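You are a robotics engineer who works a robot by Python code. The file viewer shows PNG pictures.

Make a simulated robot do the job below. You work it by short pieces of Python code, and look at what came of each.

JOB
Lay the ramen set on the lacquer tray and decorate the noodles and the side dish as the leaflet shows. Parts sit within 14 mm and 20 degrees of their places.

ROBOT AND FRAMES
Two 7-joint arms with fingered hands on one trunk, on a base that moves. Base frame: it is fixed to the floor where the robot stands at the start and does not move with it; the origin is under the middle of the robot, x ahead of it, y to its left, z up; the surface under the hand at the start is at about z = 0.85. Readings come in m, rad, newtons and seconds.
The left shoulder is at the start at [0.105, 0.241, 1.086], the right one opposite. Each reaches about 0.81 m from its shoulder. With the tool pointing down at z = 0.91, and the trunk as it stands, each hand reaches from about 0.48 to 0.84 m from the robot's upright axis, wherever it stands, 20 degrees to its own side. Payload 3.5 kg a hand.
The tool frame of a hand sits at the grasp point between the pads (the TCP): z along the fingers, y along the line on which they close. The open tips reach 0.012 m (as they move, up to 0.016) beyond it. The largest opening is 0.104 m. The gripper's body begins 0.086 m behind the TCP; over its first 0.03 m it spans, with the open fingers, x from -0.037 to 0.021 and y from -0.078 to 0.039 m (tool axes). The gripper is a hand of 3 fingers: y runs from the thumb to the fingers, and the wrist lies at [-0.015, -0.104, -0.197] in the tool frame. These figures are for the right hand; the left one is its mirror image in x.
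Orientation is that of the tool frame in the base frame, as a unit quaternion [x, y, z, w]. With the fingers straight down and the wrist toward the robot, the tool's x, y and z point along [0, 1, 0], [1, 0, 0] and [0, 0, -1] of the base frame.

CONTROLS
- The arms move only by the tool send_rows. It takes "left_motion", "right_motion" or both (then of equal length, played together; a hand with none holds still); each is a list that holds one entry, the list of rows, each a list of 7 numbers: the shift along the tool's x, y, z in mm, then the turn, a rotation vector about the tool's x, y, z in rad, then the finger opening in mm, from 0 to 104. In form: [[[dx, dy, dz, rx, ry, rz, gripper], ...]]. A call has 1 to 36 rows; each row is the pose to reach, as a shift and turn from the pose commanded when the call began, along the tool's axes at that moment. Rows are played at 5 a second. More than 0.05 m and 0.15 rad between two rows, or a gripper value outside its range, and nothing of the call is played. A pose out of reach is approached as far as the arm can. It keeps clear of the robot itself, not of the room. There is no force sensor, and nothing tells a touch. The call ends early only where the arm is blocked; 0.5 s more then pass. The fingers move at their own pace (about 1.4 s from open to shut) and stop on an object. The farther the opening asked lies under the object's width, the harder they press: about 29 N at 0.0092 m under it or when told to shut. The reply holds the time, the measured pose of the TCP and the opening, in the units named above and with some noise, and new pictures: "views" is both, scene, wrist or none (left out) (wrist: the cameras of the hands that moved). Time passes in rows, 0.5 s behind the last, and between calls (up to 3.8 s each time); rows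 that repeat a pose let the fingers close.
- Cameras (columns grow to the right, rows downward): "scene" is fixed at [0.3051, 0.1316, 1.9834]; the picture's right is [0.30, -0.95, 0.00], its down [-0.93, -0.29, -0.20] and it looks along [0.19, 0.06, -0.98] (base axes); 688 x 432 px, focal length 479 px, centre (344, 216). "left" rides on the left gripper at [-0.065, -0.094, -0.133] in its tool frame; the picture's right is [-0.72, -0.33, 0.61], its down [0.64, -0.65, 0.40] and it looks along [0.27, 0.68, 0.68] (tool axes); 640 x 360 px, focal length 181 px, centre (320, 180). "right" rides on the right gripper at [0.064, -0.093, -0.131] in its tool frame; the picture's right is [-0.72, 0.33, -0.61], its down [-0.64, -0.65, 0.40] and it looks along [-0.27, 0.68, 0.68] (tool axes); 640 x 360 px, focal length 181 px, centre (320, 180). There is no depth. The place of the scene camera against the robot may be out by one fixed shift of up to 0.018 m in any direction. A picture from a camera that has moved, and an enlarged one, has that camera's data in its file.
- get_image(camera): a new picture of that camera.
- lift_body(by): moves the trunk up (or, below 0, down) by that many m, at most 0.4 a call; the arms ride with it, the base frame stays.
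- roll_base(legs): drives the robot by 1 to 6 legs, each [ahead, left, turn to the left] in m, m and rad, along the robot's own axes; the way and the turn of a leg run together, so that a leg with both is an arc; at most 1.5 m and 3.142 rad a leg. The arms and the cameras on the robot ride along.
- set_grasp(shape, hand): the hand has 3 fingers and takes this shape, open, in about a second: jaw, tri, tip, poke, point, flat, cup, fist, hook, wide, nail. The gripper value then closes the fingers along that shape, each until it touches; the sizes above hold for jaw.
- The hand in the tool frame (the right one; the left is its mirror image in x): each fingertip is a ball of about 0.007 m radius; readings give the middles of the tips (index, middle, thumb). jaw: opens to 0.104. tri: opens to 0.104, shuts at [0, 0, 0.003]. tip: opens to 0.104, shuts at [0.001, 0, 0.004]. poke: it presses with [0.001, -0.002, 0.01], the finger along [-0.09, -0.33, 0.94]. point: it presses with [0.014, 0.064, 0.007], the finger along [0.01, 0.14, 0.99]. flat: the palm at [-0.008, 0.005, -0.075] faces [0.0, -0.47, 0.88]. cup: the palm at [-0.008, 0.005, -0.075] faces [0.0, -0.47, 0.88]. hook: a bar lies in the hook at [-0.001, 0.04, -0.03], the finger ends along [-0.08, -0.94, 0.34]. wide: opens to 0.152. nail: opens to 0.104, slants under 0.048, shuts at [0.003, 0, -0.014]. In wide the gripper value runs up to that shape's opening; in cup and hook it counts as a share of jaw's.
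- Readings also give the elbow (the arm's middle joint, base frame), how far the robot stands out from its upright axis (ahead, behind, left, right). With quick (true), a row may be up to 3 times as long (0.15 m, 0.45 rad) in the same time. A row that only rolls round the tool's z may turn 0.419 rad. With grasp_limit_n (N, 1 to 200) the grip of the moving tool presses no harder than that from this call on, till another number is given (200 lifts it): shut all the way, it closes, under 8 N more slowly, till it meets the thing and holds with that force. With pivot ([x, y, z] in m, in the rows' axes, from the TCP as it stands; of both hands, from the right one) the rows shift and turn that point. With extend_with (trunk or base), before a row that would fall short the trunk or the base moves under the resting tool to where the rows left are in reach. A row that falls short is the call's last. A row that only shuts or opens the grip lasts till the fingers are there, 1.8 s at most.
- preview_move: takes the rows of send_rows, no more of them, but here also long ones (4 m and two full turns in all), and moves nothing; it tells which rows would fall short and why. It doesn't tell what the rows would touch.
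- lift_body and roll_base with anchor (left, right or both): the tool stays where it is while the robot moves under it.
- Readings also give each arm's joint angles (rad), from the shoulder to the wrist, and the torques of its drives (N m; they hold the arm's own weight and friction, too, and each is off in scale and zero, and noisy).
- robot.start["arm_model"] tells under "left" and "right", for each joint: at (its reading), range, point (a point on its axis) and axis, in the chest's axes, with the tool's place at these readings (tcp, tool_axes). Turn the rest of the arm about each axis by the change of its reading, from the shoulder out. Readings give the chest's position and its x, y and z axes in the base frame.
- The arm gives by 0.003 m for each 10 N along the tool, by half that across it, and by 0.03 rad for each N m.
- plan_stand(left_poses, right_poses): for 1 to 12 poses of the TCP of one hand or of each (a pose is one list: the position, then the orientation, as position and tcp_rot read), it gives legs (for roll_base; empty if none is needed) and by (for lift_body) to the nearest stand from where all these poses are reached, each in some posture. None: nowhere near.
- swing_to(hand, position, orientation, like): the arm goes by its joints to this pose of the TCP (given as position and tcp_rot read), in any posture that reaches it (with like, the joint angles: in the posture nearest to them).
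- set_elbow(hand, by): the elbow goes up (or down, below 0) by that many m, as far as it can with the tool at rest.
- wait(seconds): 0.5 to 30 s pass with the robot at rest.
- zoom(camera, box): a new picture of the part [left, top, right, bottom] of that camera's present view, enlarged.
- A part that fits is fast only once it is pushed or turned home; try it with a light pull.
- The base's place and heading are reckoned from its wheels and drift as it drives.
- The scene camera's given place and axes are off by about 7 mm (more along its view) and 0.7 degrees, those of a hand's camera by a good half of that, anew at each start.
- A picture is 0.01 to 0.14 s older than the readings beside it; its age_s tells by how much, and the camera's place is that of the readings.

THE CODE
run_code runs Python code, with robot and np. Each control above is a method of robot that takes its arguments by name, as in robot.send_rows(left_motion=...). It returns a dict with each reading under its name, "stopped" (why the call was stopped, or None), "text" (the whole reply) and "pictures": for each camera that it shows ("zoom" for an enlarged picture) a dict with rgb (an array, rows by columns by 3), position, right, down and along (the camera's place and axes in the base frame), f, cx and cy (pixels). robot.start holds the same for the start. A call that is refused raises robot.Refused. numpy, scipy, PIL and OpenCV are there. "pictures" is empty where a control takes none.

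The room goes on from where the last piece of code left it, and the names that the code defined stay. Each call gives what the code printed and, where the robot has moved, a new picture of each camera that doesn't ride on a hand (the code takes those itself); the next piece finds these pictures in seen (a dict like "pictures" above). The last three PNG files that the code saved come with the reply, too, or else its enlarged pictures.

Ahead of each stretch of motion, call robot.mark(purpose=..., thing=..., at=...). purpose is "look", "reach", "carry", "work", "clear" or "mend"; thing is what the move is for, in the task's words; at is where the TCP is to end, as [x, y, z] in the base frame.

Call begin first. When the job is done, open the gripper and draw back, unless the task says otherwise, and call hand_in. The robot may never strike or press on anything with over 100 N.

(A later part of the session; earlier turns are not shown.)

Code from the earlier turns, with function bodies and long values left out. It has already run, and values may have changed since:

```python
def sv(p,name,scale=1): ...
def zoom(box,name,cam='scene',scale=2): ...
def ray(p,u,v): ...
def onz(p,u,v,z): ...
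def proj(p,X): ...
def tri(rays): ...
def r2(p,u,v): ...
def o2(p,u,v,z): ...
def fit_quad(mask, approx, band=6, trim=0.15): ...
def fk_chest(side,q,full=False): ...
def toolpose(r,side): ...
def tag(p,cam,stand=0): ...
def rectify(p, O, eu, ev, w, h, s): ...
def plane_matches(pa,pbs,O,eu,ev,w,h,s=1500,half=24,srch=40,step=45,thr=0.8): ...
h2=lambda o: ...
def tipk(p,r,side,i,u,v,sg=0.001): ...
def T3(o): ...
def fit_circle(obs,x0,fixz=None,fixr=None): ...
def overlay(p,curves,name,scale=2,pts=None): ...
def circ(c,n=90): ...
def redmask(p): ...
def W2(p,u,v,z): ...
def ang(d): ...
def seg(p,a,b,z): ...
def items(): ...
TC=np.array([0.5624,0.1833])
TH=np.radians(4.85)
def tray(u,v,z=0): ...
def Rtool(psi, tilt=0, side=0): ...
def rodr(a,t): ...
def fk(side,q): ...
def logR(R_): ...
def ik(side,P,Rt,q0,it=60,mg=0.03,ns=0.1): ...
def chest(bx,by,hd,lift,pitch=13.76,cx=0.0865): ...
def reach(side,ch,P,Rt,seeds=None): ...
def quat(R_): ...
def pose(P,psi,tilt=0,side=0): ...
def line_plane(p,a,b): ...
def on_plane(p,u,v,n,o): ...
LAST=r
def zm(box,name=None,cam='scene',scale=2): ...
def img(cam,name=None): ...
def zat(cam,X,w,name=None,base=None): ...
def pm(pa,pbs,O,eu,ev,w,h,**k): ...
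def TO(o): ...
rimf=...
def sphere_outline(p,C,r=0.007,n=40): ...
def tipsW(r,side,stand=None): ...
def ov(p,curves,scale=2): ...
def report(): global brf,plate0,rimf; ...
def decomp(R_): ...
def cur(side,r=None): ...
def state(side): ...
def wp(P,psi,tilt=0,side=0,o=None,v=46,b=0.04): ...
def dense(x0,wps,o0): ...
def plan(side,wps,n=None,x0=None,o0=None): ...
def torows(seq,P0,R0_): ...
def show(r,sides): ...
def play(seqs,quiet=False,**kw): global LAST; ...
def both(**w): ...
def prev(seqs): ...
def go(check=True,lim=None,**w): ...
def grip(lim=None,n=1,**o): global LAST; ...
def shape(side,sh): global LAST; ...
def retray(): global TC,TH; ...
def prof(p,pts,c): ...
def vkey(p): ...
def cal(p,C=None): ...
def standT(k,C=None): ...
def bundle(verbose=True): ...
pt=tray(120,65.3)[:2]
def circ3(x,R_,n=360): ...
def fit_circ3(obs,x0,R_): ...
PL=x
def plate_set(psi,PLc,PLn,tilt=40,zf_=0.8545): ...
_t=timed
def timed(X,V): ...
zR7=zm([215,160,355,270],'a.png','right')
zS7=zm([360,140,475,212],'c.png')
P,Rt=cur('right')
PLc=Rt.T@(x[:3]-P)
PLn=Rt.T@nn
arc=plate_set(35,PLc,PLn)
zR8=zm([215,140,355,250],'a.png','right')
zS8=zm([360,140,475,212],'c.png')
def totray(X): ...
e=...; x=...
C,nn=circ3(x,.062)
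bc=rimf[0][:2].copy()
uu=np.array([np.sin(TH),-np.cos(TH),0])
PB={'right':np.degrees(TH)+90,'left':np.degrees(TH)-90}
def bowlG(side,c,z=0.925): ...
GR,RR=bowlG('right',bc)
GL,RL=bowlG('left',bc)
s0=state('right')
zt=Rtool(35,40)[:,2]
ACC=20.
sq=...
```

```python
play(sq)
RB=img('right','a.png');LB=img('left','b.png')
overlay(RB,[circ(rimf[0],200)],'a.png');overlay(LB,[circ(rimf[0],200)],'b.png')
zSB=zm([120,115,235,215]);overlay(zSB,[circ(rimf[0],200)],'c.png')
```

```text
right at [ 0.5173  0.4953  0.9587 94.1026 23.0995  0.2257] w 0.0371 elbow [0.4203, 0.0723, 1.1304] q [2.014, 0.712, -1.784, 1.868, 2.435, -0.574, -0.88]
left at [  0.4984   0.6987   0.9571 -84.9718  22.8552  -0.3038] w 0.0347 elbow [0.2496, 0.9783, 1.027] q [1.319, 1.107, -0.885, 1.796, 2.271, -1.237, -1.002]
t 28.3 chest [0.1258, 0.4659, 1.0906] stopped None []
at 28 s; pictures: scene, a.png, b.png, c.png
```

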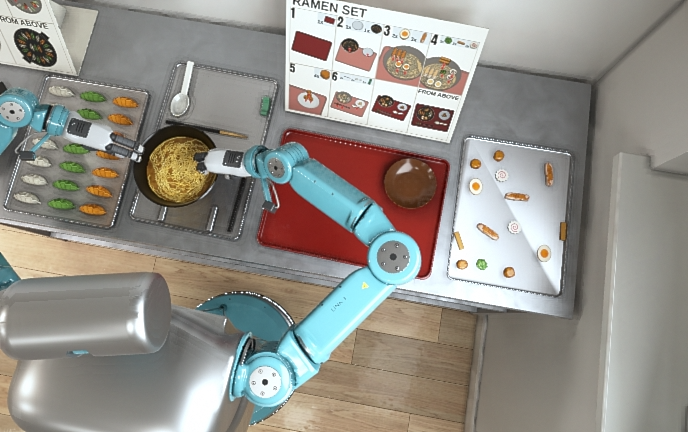

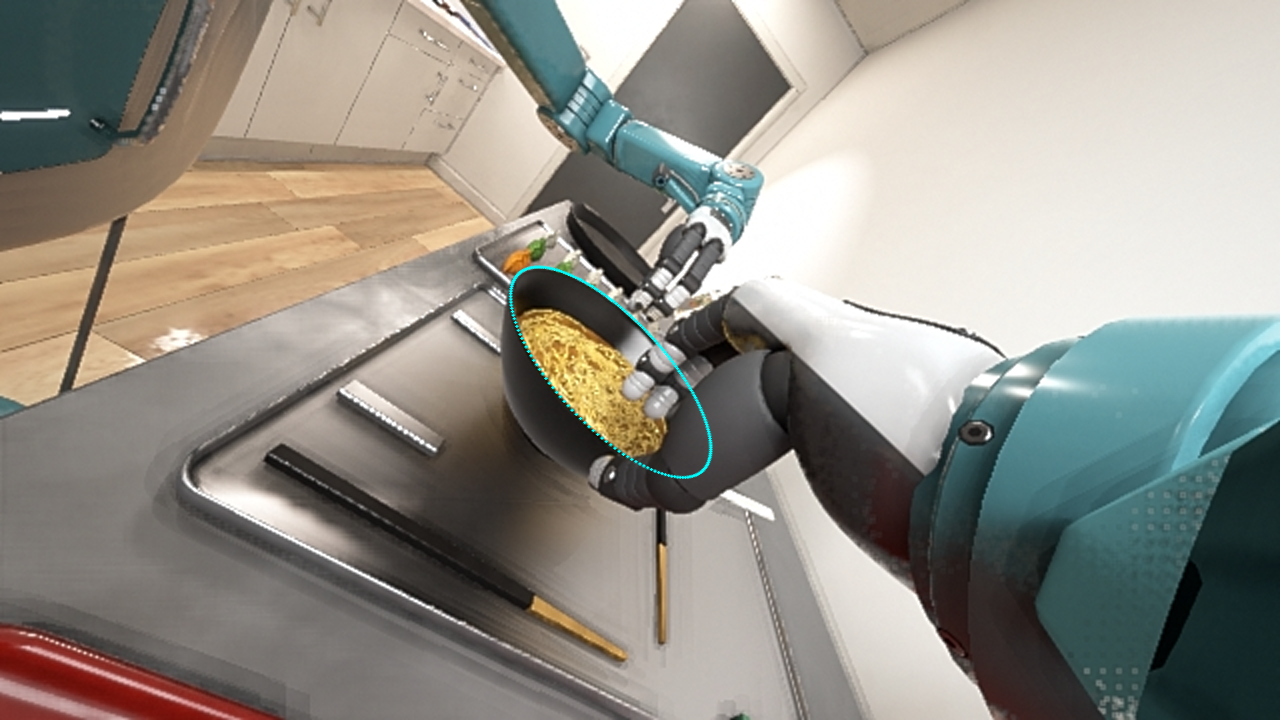

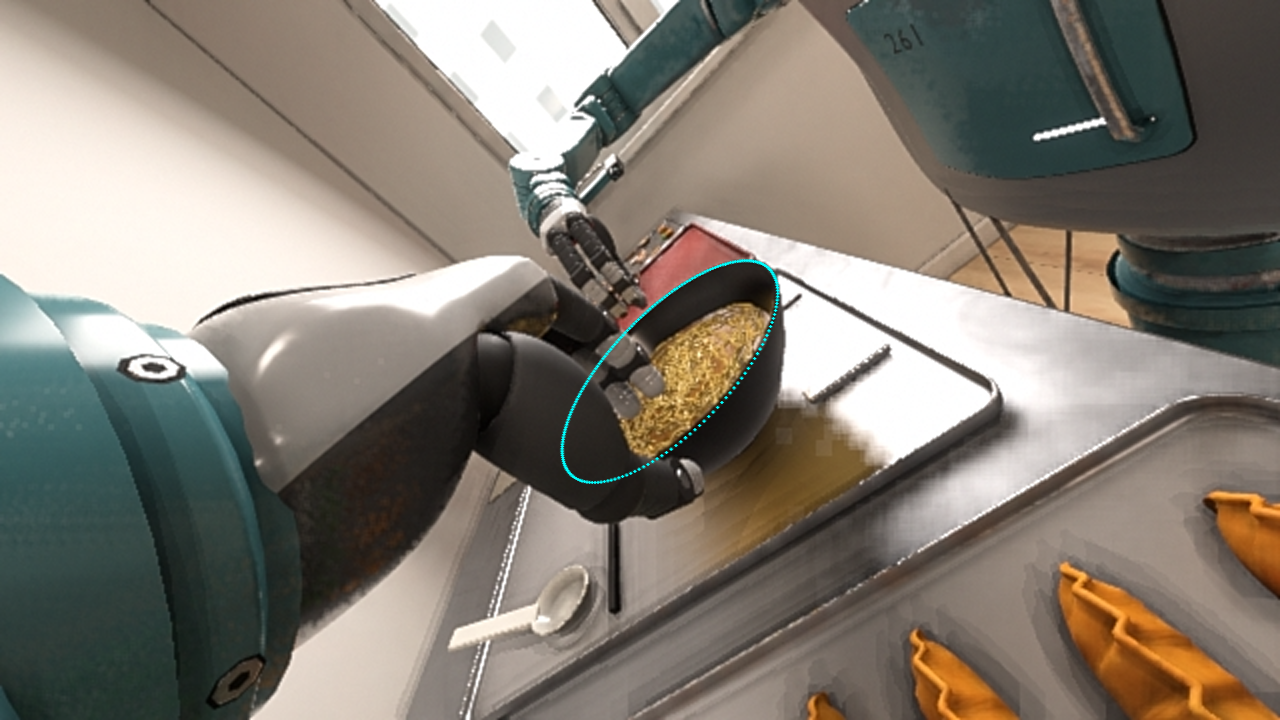

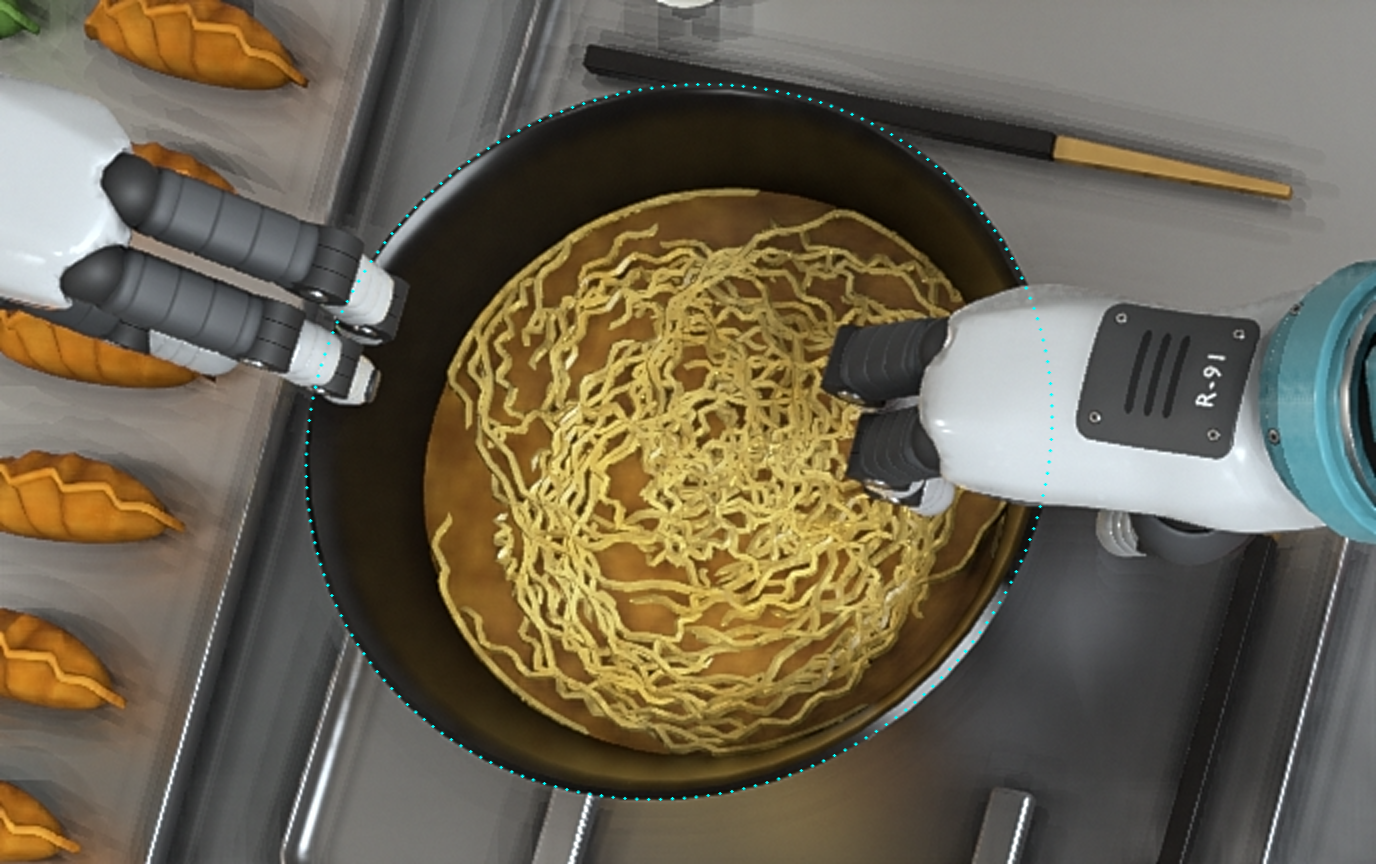

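```python
zLBs=zm([205,255,345,335],None,'left');zRBs=zm([115,205,355,340],None,'right');zLBr=zm([350,130,510,220],None,'left')
go(right=[wp(GR,PB['right'],23,o=26,v=14)],left=[wp(GL,PB['left'],23,o=26,v=14)],check=False)
print(LAST['right_fingertips'],LAST['left_fingertips'])
grip(right=0,left=0,lim=200)
print(LAST['right_fingertips'],LAST['left_fingertips'],LAST['right_joint torques'],LAST['left_joint torques'])
zm([235,130,395,250],'a.png','right');zm([245,130,405,250],'b.png','left');zSB2=zm([120,115,235,215]);overlay(zSB2,[circ(rimf[0],200)],'c.png')
```

```text
right at [ 0.5149  0.5046  0.929  95.0772 22.9811  0.0316] w 0.0254 elbow [0.4277, 0.0801, 1.1117] q [1.944, 0.677, -1.792, 1.857, 2.389, -0.532, -0.906]
left at [  0.4996   0.6861   0.9289 -85.2404  23.1089   0.4419] w 0.0249 elbow [0.2506, 0.9744, 1.0173] q [1.253, 1.087, -0.901, 1.817, 2.232, -1.169, -1.04]
t 29.4 chest [0.1258, 0.4659, 1.0906] stopped None []
[[0.0059, 0.0185, 0.004], [-0.0113, 0.0202, 0.0027], [0.0004, -0.0172, 0.0019]] [[-0.0059, 0.0201, 0.0045], [0.0115, 0.0202, 0.0044], [0.0002, -0.0192, 0.0029]]
right w 0.001 tips  [[0.5085, 0.5129, 0.9281], [0.5253, 0.5145, 0.928], [0.5149, 0.499, 0.9243]] at [ 0.5151  0.5047  0.9289 95.1008 22.8639 -0.0849]
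left w 0.0008 tips  [[0.4935, 0.6779, 0.9283], [0.5101, 0.6789, 0.9281], [0.4989, 0.6912, 0.9242]] at [  0.4998   0.6861   0.9291 -85.2399  23.221    0.437 ]
[[0.0058, 0.0078, 0.0041], [-0.011, 0.0078, 0.0043], [0.0007, -0.007, 0.002]] [[-0.007, 0.0067, 0.0037], [0.0096, 0.007, 0.0042], [-0.0005, -0.0067, 0.0024]] [9.76, 1.73, 6.52, -0.52, 0.27, 0.04, 0.06] [9.58, 4.39, 5.82, 0.94, 0.71, 0.18, -0.02]
at 31 s; pictures: scene, a.png, b.png, c.png
```

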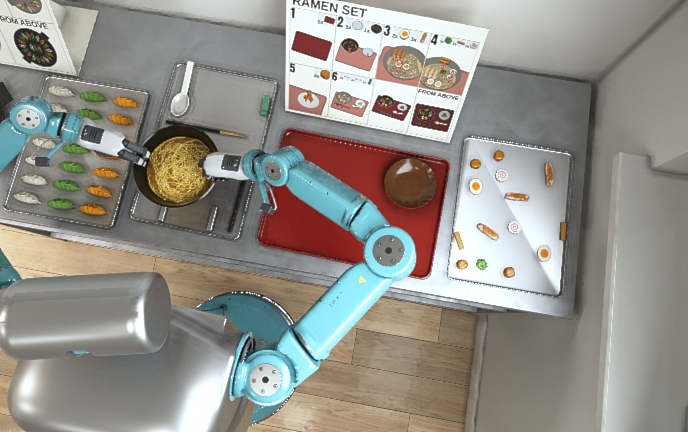

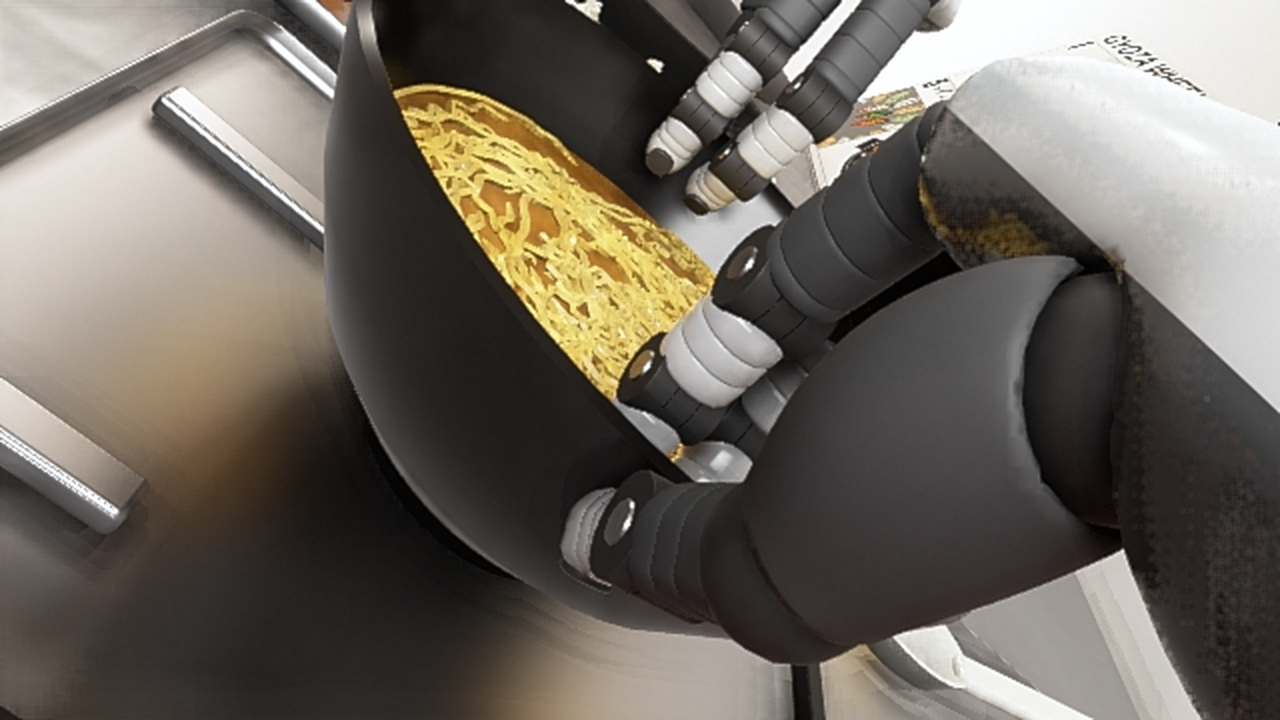

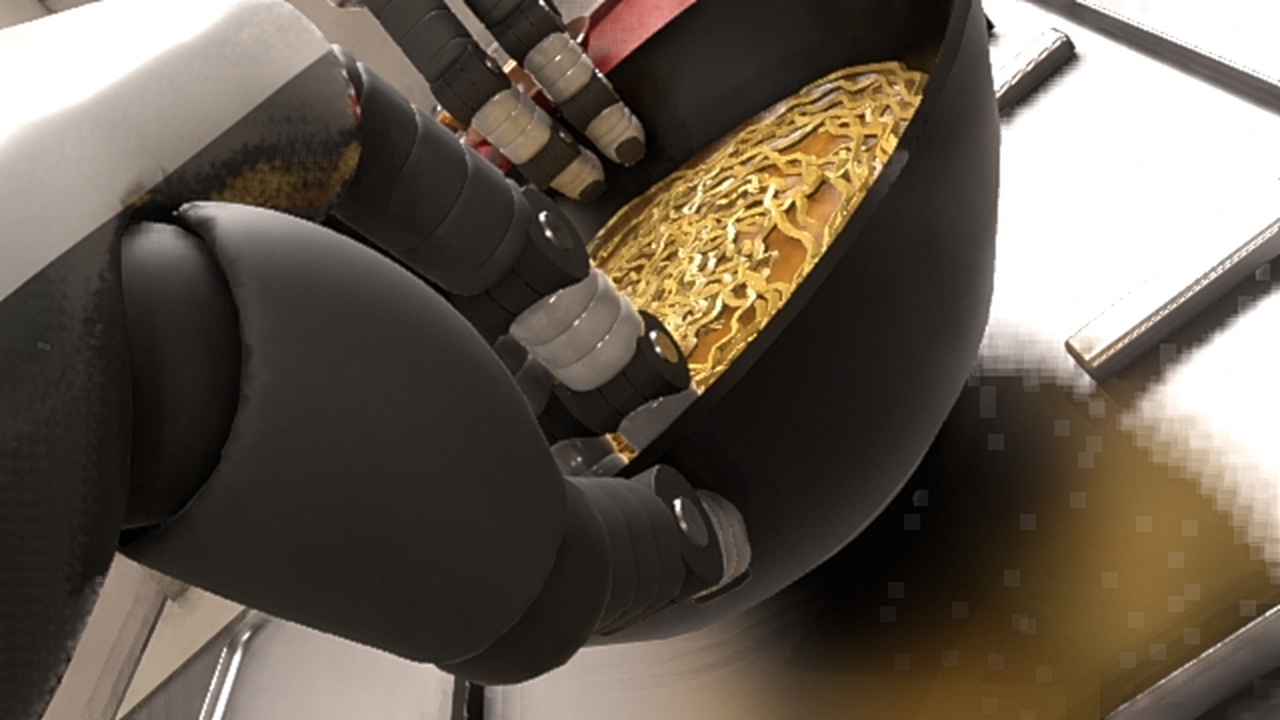

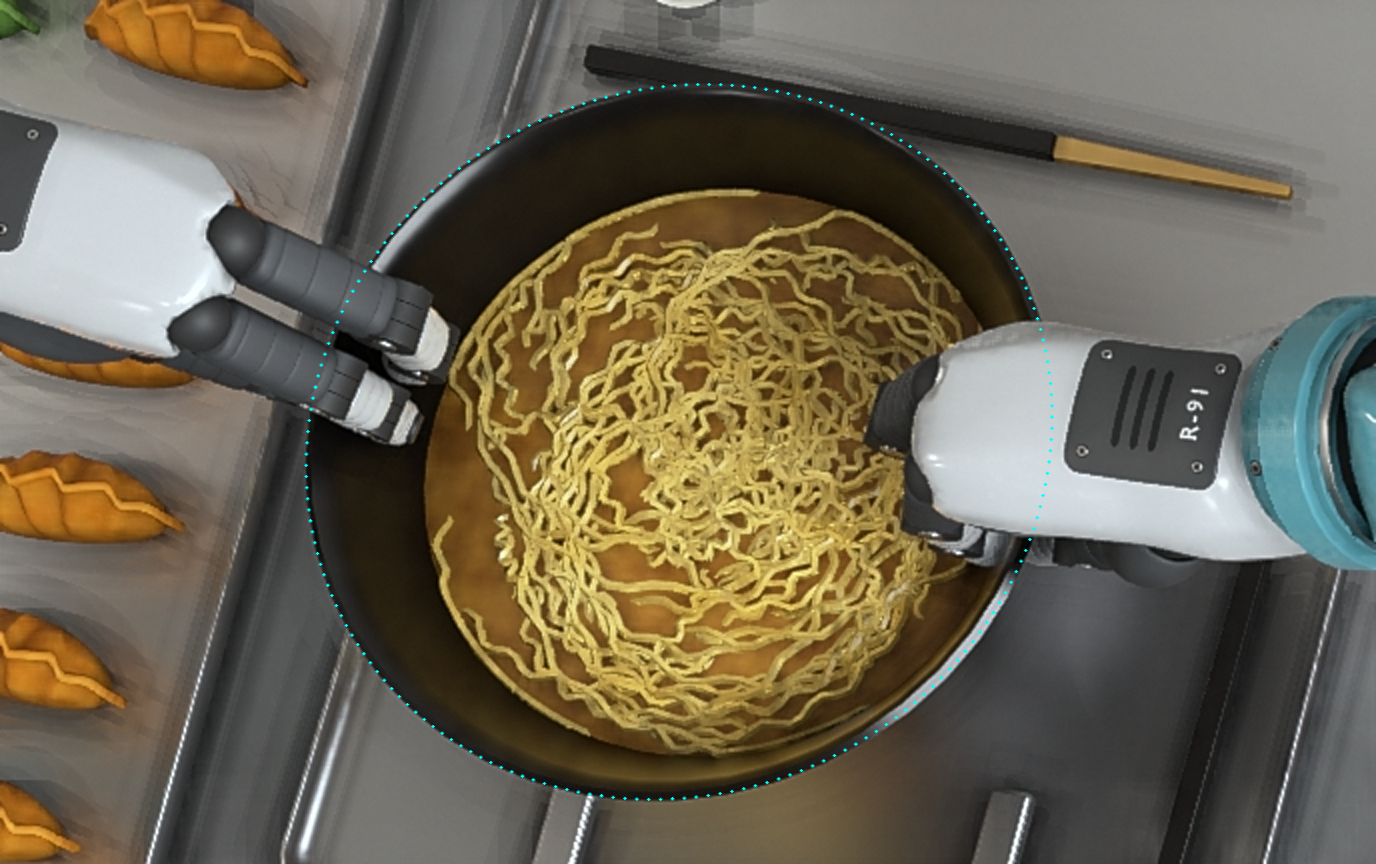

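```python
bt=tray(-84.1,34.5)[:2];DB=np.r_[bt-bc,0];print(bt,DB)
SR0,SL0=state('right'),state('left')
def rel(s,d,**k): return wp(s[:3]+np.array(d),*s[3:],**k)
ACC=8.
prev(both(right=[rel(SR0,[0,0,.03]),rel(SR0,DB+[0,0,.03]),rel(SR0,DB)],left=[rel(SL0,[0,0,.03]),rel(SL0,DB+[0,0,.03]),rel(SL0,DB)]))
robot.mark(purpose='carry',thing='ramen bowl',at=[float(a) for a in SR0[:3]+DB])
go(right=[rel(SR0,[0,0,.03],v=9)],left=[rel(SL0,[0,0,.03],v=9)],check=False)
print(LAST['right_fingertips'],LAST['left_fingertips'],LAST['right_joint torques'],LAST['left_joint torques'])
zRB3=zm([235,130,395,250],'a.png','right');zLB3=zm([245,130,405,250],'b.png','left');zSB3=zm([120,115,235,215]);overlay(zSB3,[circ(rimf[0]+[0,0,.03,0],200),circ(np.r_[bc,.9416,.0797],100)],'c.png')
```

```text
[0.5909 0.2737] [ 0.0812 -0.3223  0.    ]
14 rows: every row is in reach
left fingertips at the last pose, as now bent (base frame): [[0.571, 0.353, 0.927], [0.588, 0.353, 0.928], [0.576, 0.367, 0.923]]
right fingertips at the last pose, as now bent (base frame): [[0.588, 0.189, 0.928], [0.605, 0.191, 0.928], [0.595, 0.176, 0.924]]
right at [ 0.5146  0.5042  0.9581 95.0761 22.8689  0.037 ] w 0.0002 elbow [0.4216, 0.0815, 1.1235] q [1.995, 0.684, -1.758, 1.859, 2.4, -0.576, -0.85]
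left at [  0.5016   0.6841   0.959  -85.5315  23.0975   0.1509] w 0.0007 elbow [0.2574, 0.974, 1.0249] q [1.314, 1.075, -0.874, 1.812, 2.243, -1.218, -0.972]
t 32.6 chest [0.125, 0.4663, 1.0891] stopped None []
[[0.0059, 0.0067, 0.0043], [-0.0126, 0.0081, 0.0042], [0.0012, -0.0067, 0.0028]] [[-0.007, 0.0067, 0.0037], [0.0096, 0.007, 0.0042], [-0.0005, -0.0067, 0.0024]] [11.81, 1.68, 8.61, -1.18, 0.45, 0.66, 0.18] [11.6, 3.44, 7.09, 0.4, 1.01, 0.57, 0.02]
at 33 s; pictures: scene, a.png, b.png, c.png
```

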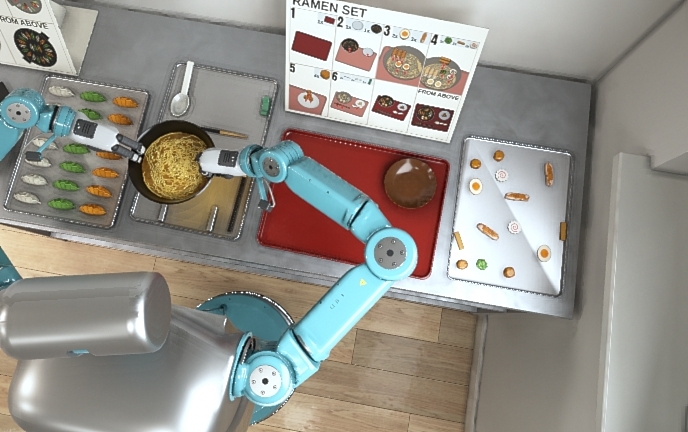

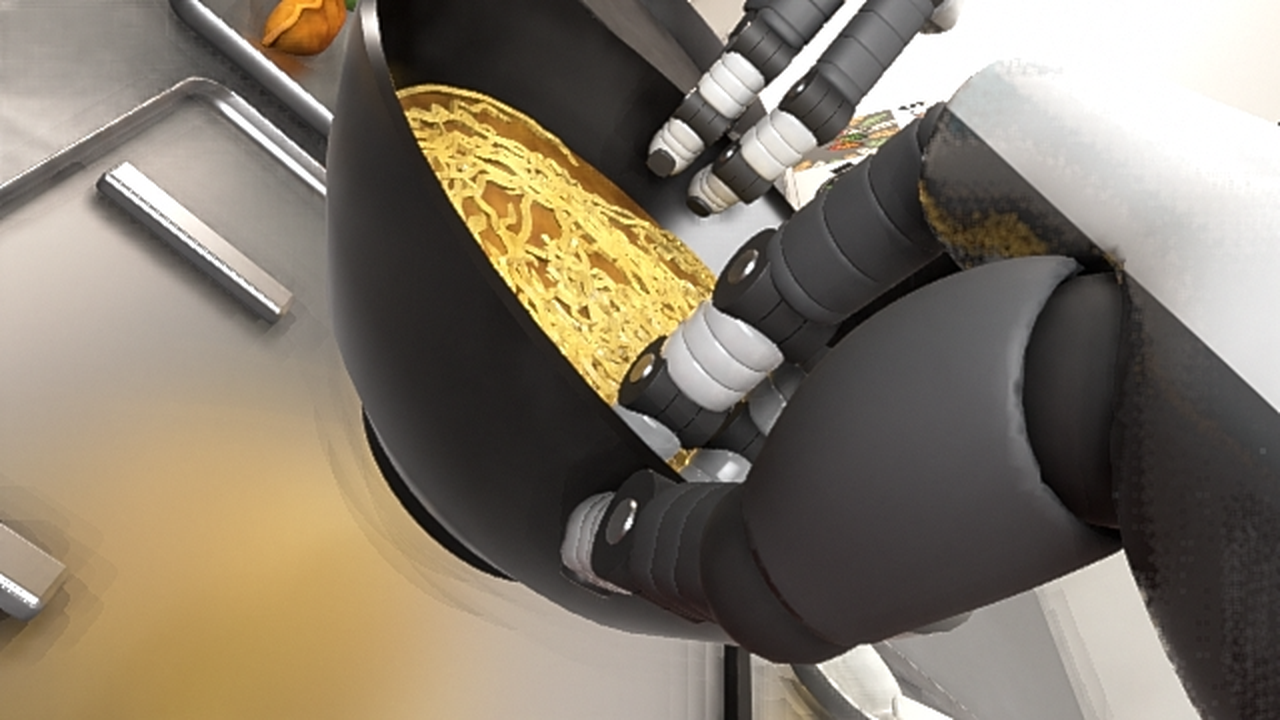

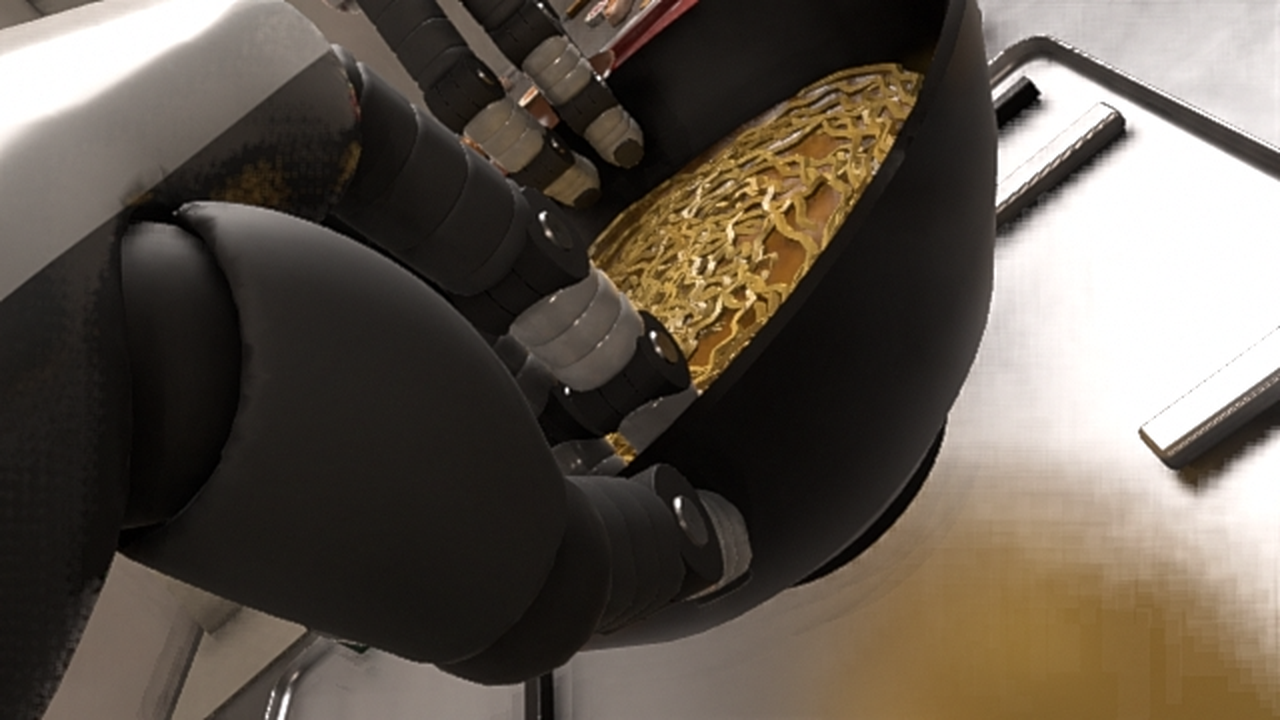

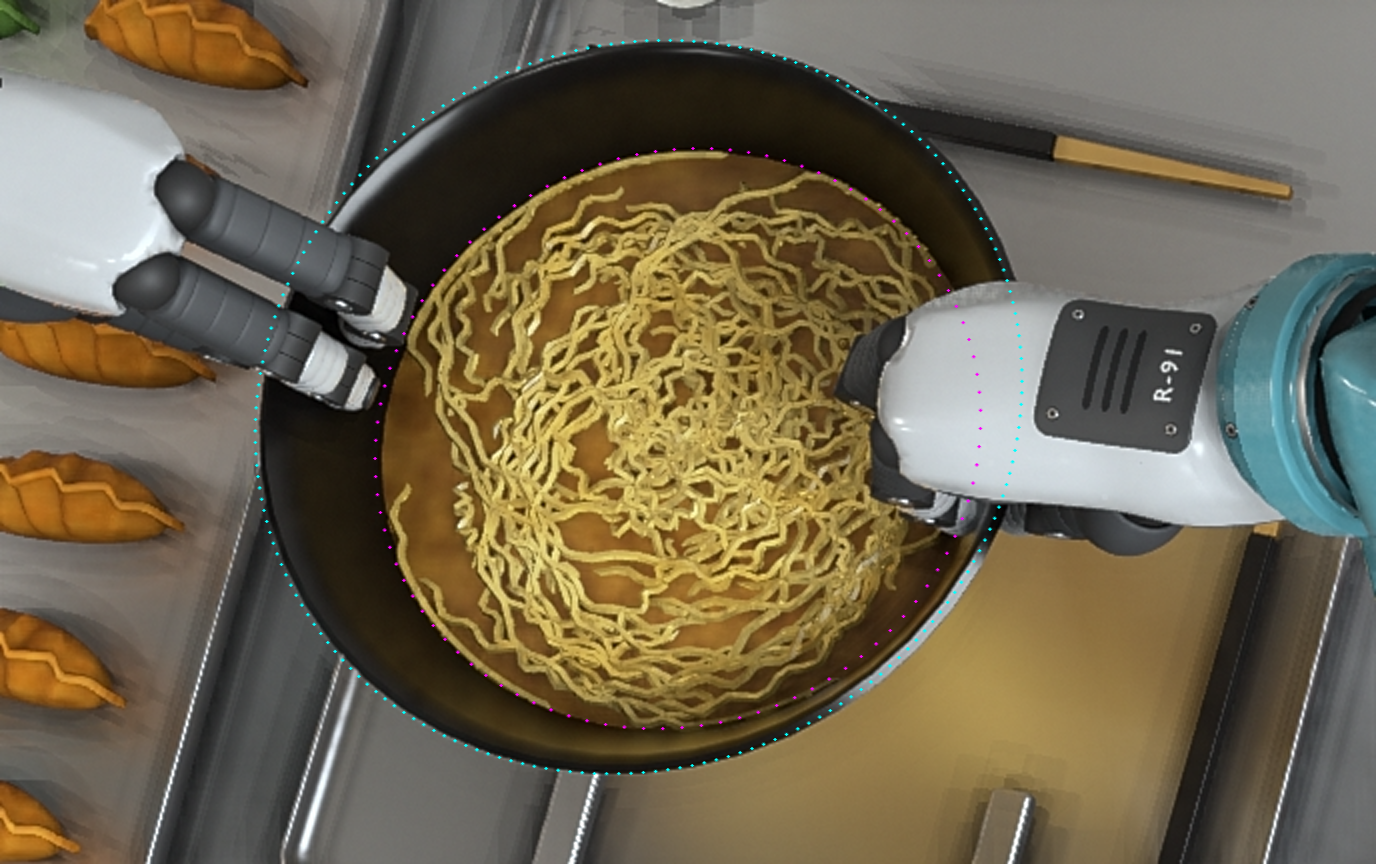

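```python
SR1,SL1=state('right'),state('left')
ACC=6.
dz=-0.0285
go(right=[rel(SR1,DB,v=32,b=.012),rel(SR1,DB+[0,0,dz+.004],v=10,b=.001),rel(SR1,DB+[0,0,dz],v=4)],left=[rel(SL1,DB,v=32,b=.012),rel(SL1,DB+[0,0,dz+.004],v=10,b=.001),rel(SL1,DB+[0,0,dz],v=4)])
print(LAST['right_fingertips'],LAST['left_fingertips'],LAST['right_joint torques'],LAST['left_joint torques'])
zRB4=zm([235,130,395,250],'a.png','right');zLB4=zm([245,130,405,250],'b.png','left');zSB4=zm([255,118,375,218]);overlay(zSB4,[circ(np.r_[bt,.9416,.0983],200),circ(np.r_[bt,.9126,.0797],100)],'c.png')
```

```text
18 rows: every row is in reach
left fingertips at the last pose, as now bent (base frame): [[0.574, 0.353, 0.93], [0.591, 0.354, 0.93], [0.579, 0.367, 0.925]]
right fingertips at the last pose, as now bent (base frame): [[0.588, 0.188, 0.929], [0.606, 0.191, 0.929], [0.594, 0.176, 0.924]]
right at [ 0.598   0.1823  0.9292 95.0996 22.7517 -0.0795] w 0.0008 elbow [0.3477, -0.0143, 1.082] q [1.798, 1.103, -1.599, 1.213, 2.623, -1.459, -1.555]
left at [  0.5832   0.362    0.9314 -85.5557  23.214    0.2682] w 0.0008 elbow [0.4156, 0.7566, 1.0145] q [1.546, 0.168, -1.218, 1.358, 1.773, -0.878, -0.611]
t 36.8 chest [0.1248, 0.4661, 1.0895] stopped None []
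[[0.0059, 0.0067, 0.0043], [-0.0102, 0.0068, 0.0024], [0.0009, -0.0065, 0.0021]] [[-0.007, 0.0067, 0.0037], [0.0096, 0.007, 0.0042], [-0.0005, -0.0067, 0.0024]] [9.83, 2.32, 7.15, -1.17, 0.7, -0.24, 0.04] [15.74, -0.27, 7.24, 1.44, 0.5, 0.73, 0.04]
at 37 s; pictures: scene, a.png, b.png, c.png
```

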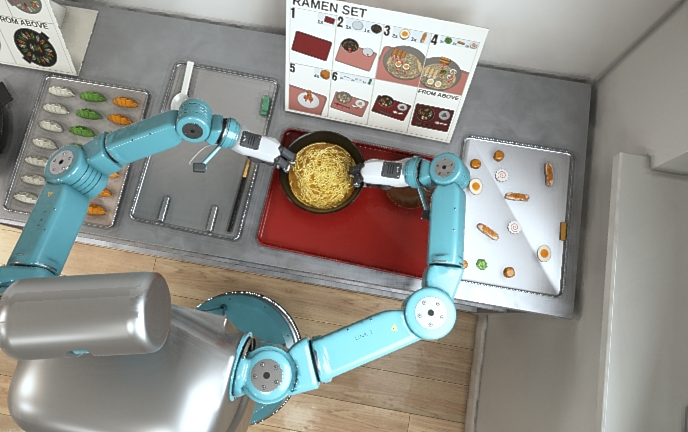

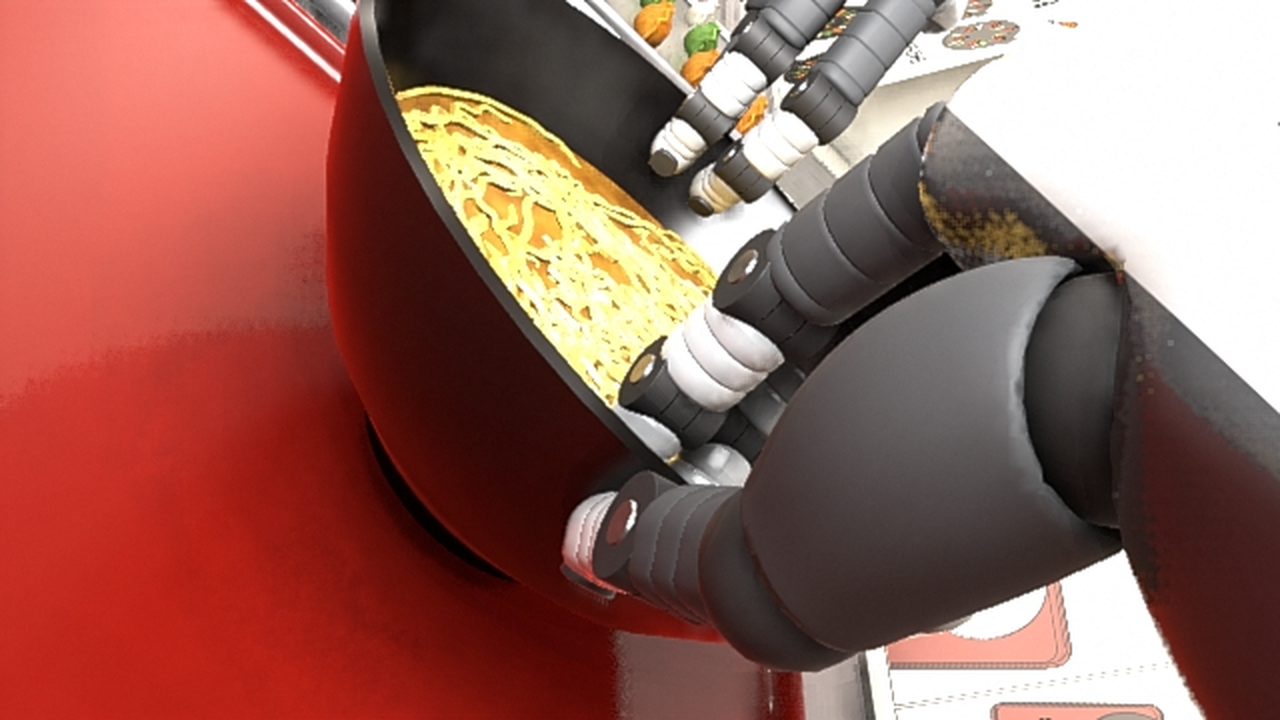

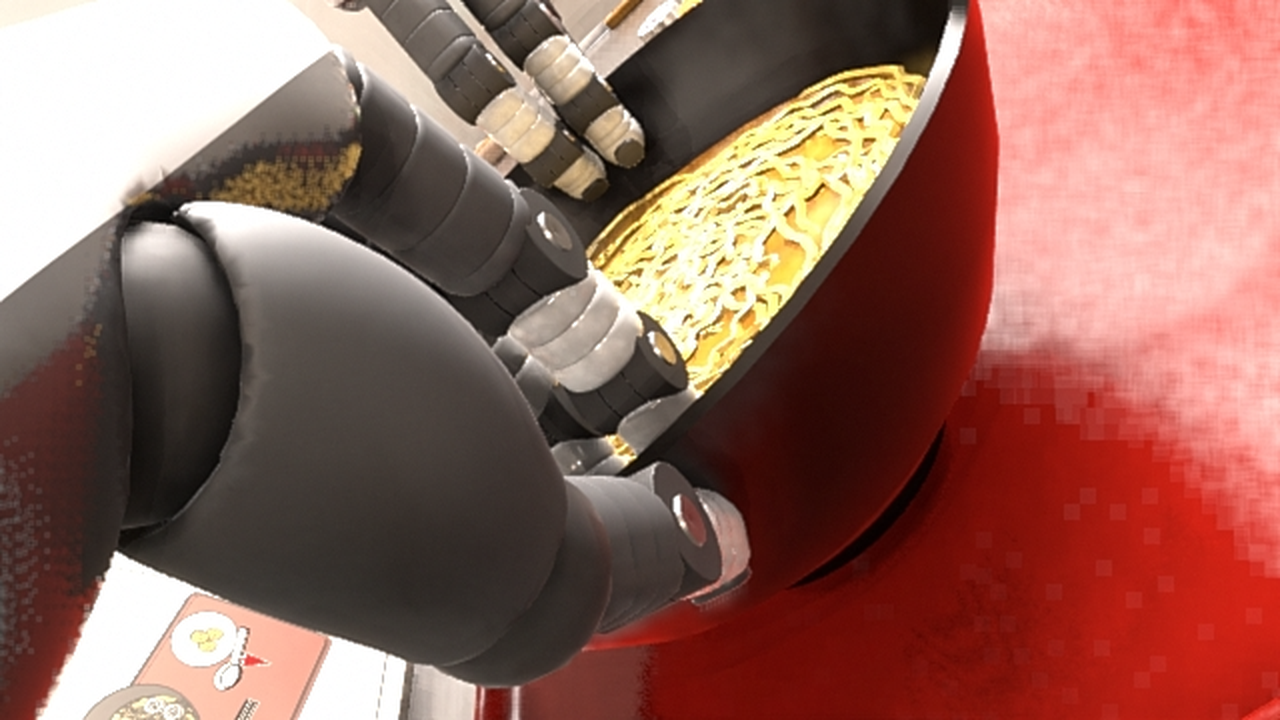

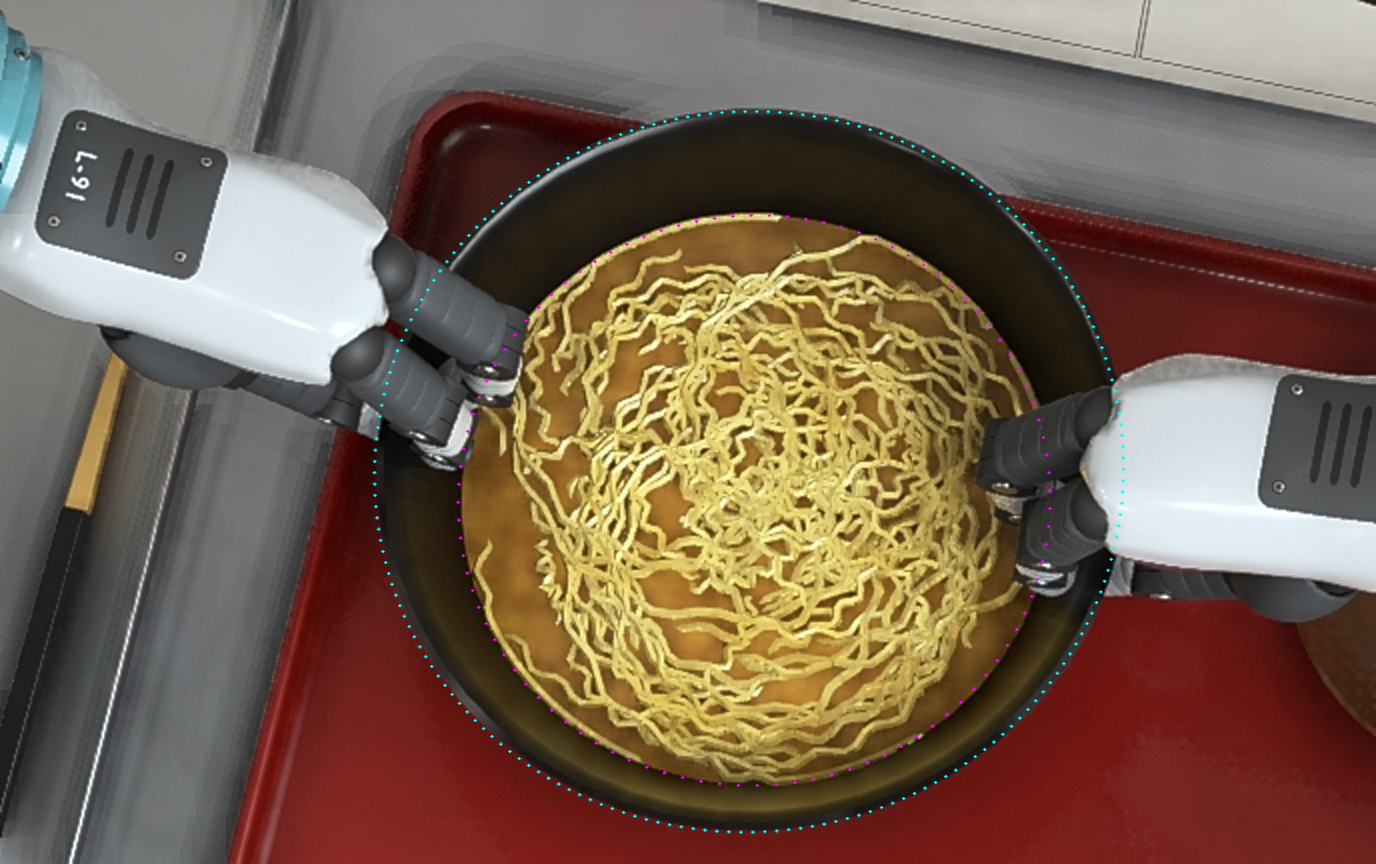

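```python
ACC=20.
sr,sl=state('right'),state('left')
robot.mark(purpose='clear',thing='ramen bowl',at=[float(a) for a in sr[:3]-0.07*RR[:,2]])
grip(right=28,left=28)
zR28=zm([260,150,367,270],None,'right');R28=LAST
go(right=[wp(sr[:3]-0.045*RR[:,2],PB['right'],23,v=20,b=.015),wp([.60,.12,1.0],60,8,o=45)],left=[wp(sl[:3]-0.045*RL[:,2],PB['left'],23,v=20,b=.015),wp([.53,.76,1.01],-60,12)])
zSB5=zm([255,118,375,218],'c.png')
zR45=zm([260,150,367,270],'a.png','right');R45=LAST;print(LAST['right_fingertips'])
sv(zR28,'b.png',2)
```

```text
right w 0.0269 tips  [[0.5903, 0.2018, 0.9334], [0.6068, 0.2038, 0.9334], [0.5992, 0.1633, 0.9178]] at [ 0.5982  0.1821  0.929  95.2146 22.6158 -0.0972]
left w 0.027 tips  [[0.5793, 0.3406, 0.9359], [0.5958, 0.3417, 0.9363], [0.5822, 0.3813, 0.9199]] at [  0.5831   0.362    0.9314 -85.5557  23.214    0.2682]
13 rows: every row is in reach
left fingertips at the last pose, as now bent (base frame): [[0.532, 0.738, 1.011], [0.547, 0.747, 1.011], [0.516, 0.778, 1.003]]
right fingertips at the last pose, as now bent (base frame): [[0.602, 0.14, 1.0], [0.617, 0.132, 0.999], [0.586, 0.1, 0.994]]
right at [ 0.5986  0.119   1.0001 60.1894  8.0366  0.1259] w 0.0441 elbow [0.2786, -0.0507, 1.1114] q [2.066, 1.349, -1.566, 1.552, 2.162, -1.246, -0.777]
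left at [  0.5294   0.761    1.0104 -59.8924  11.886    0.0172] w 0.0274 elbow [0.229, 0.9924, 1.0779] q [1.606, 1.218, -0.991, 1.822, 2.023, -1.215, -0.531]
t 41.3 chest [0.1253, 0.4655, 1.0909] stopped None []
[[0.0059, 0.0288, 0.0034], [-0.0109, 0.0289, 0.0045], [-0.0001, -0.0299, 0.003]]
at 41 s; pictures: scene, c.png, a.png, b.png
```

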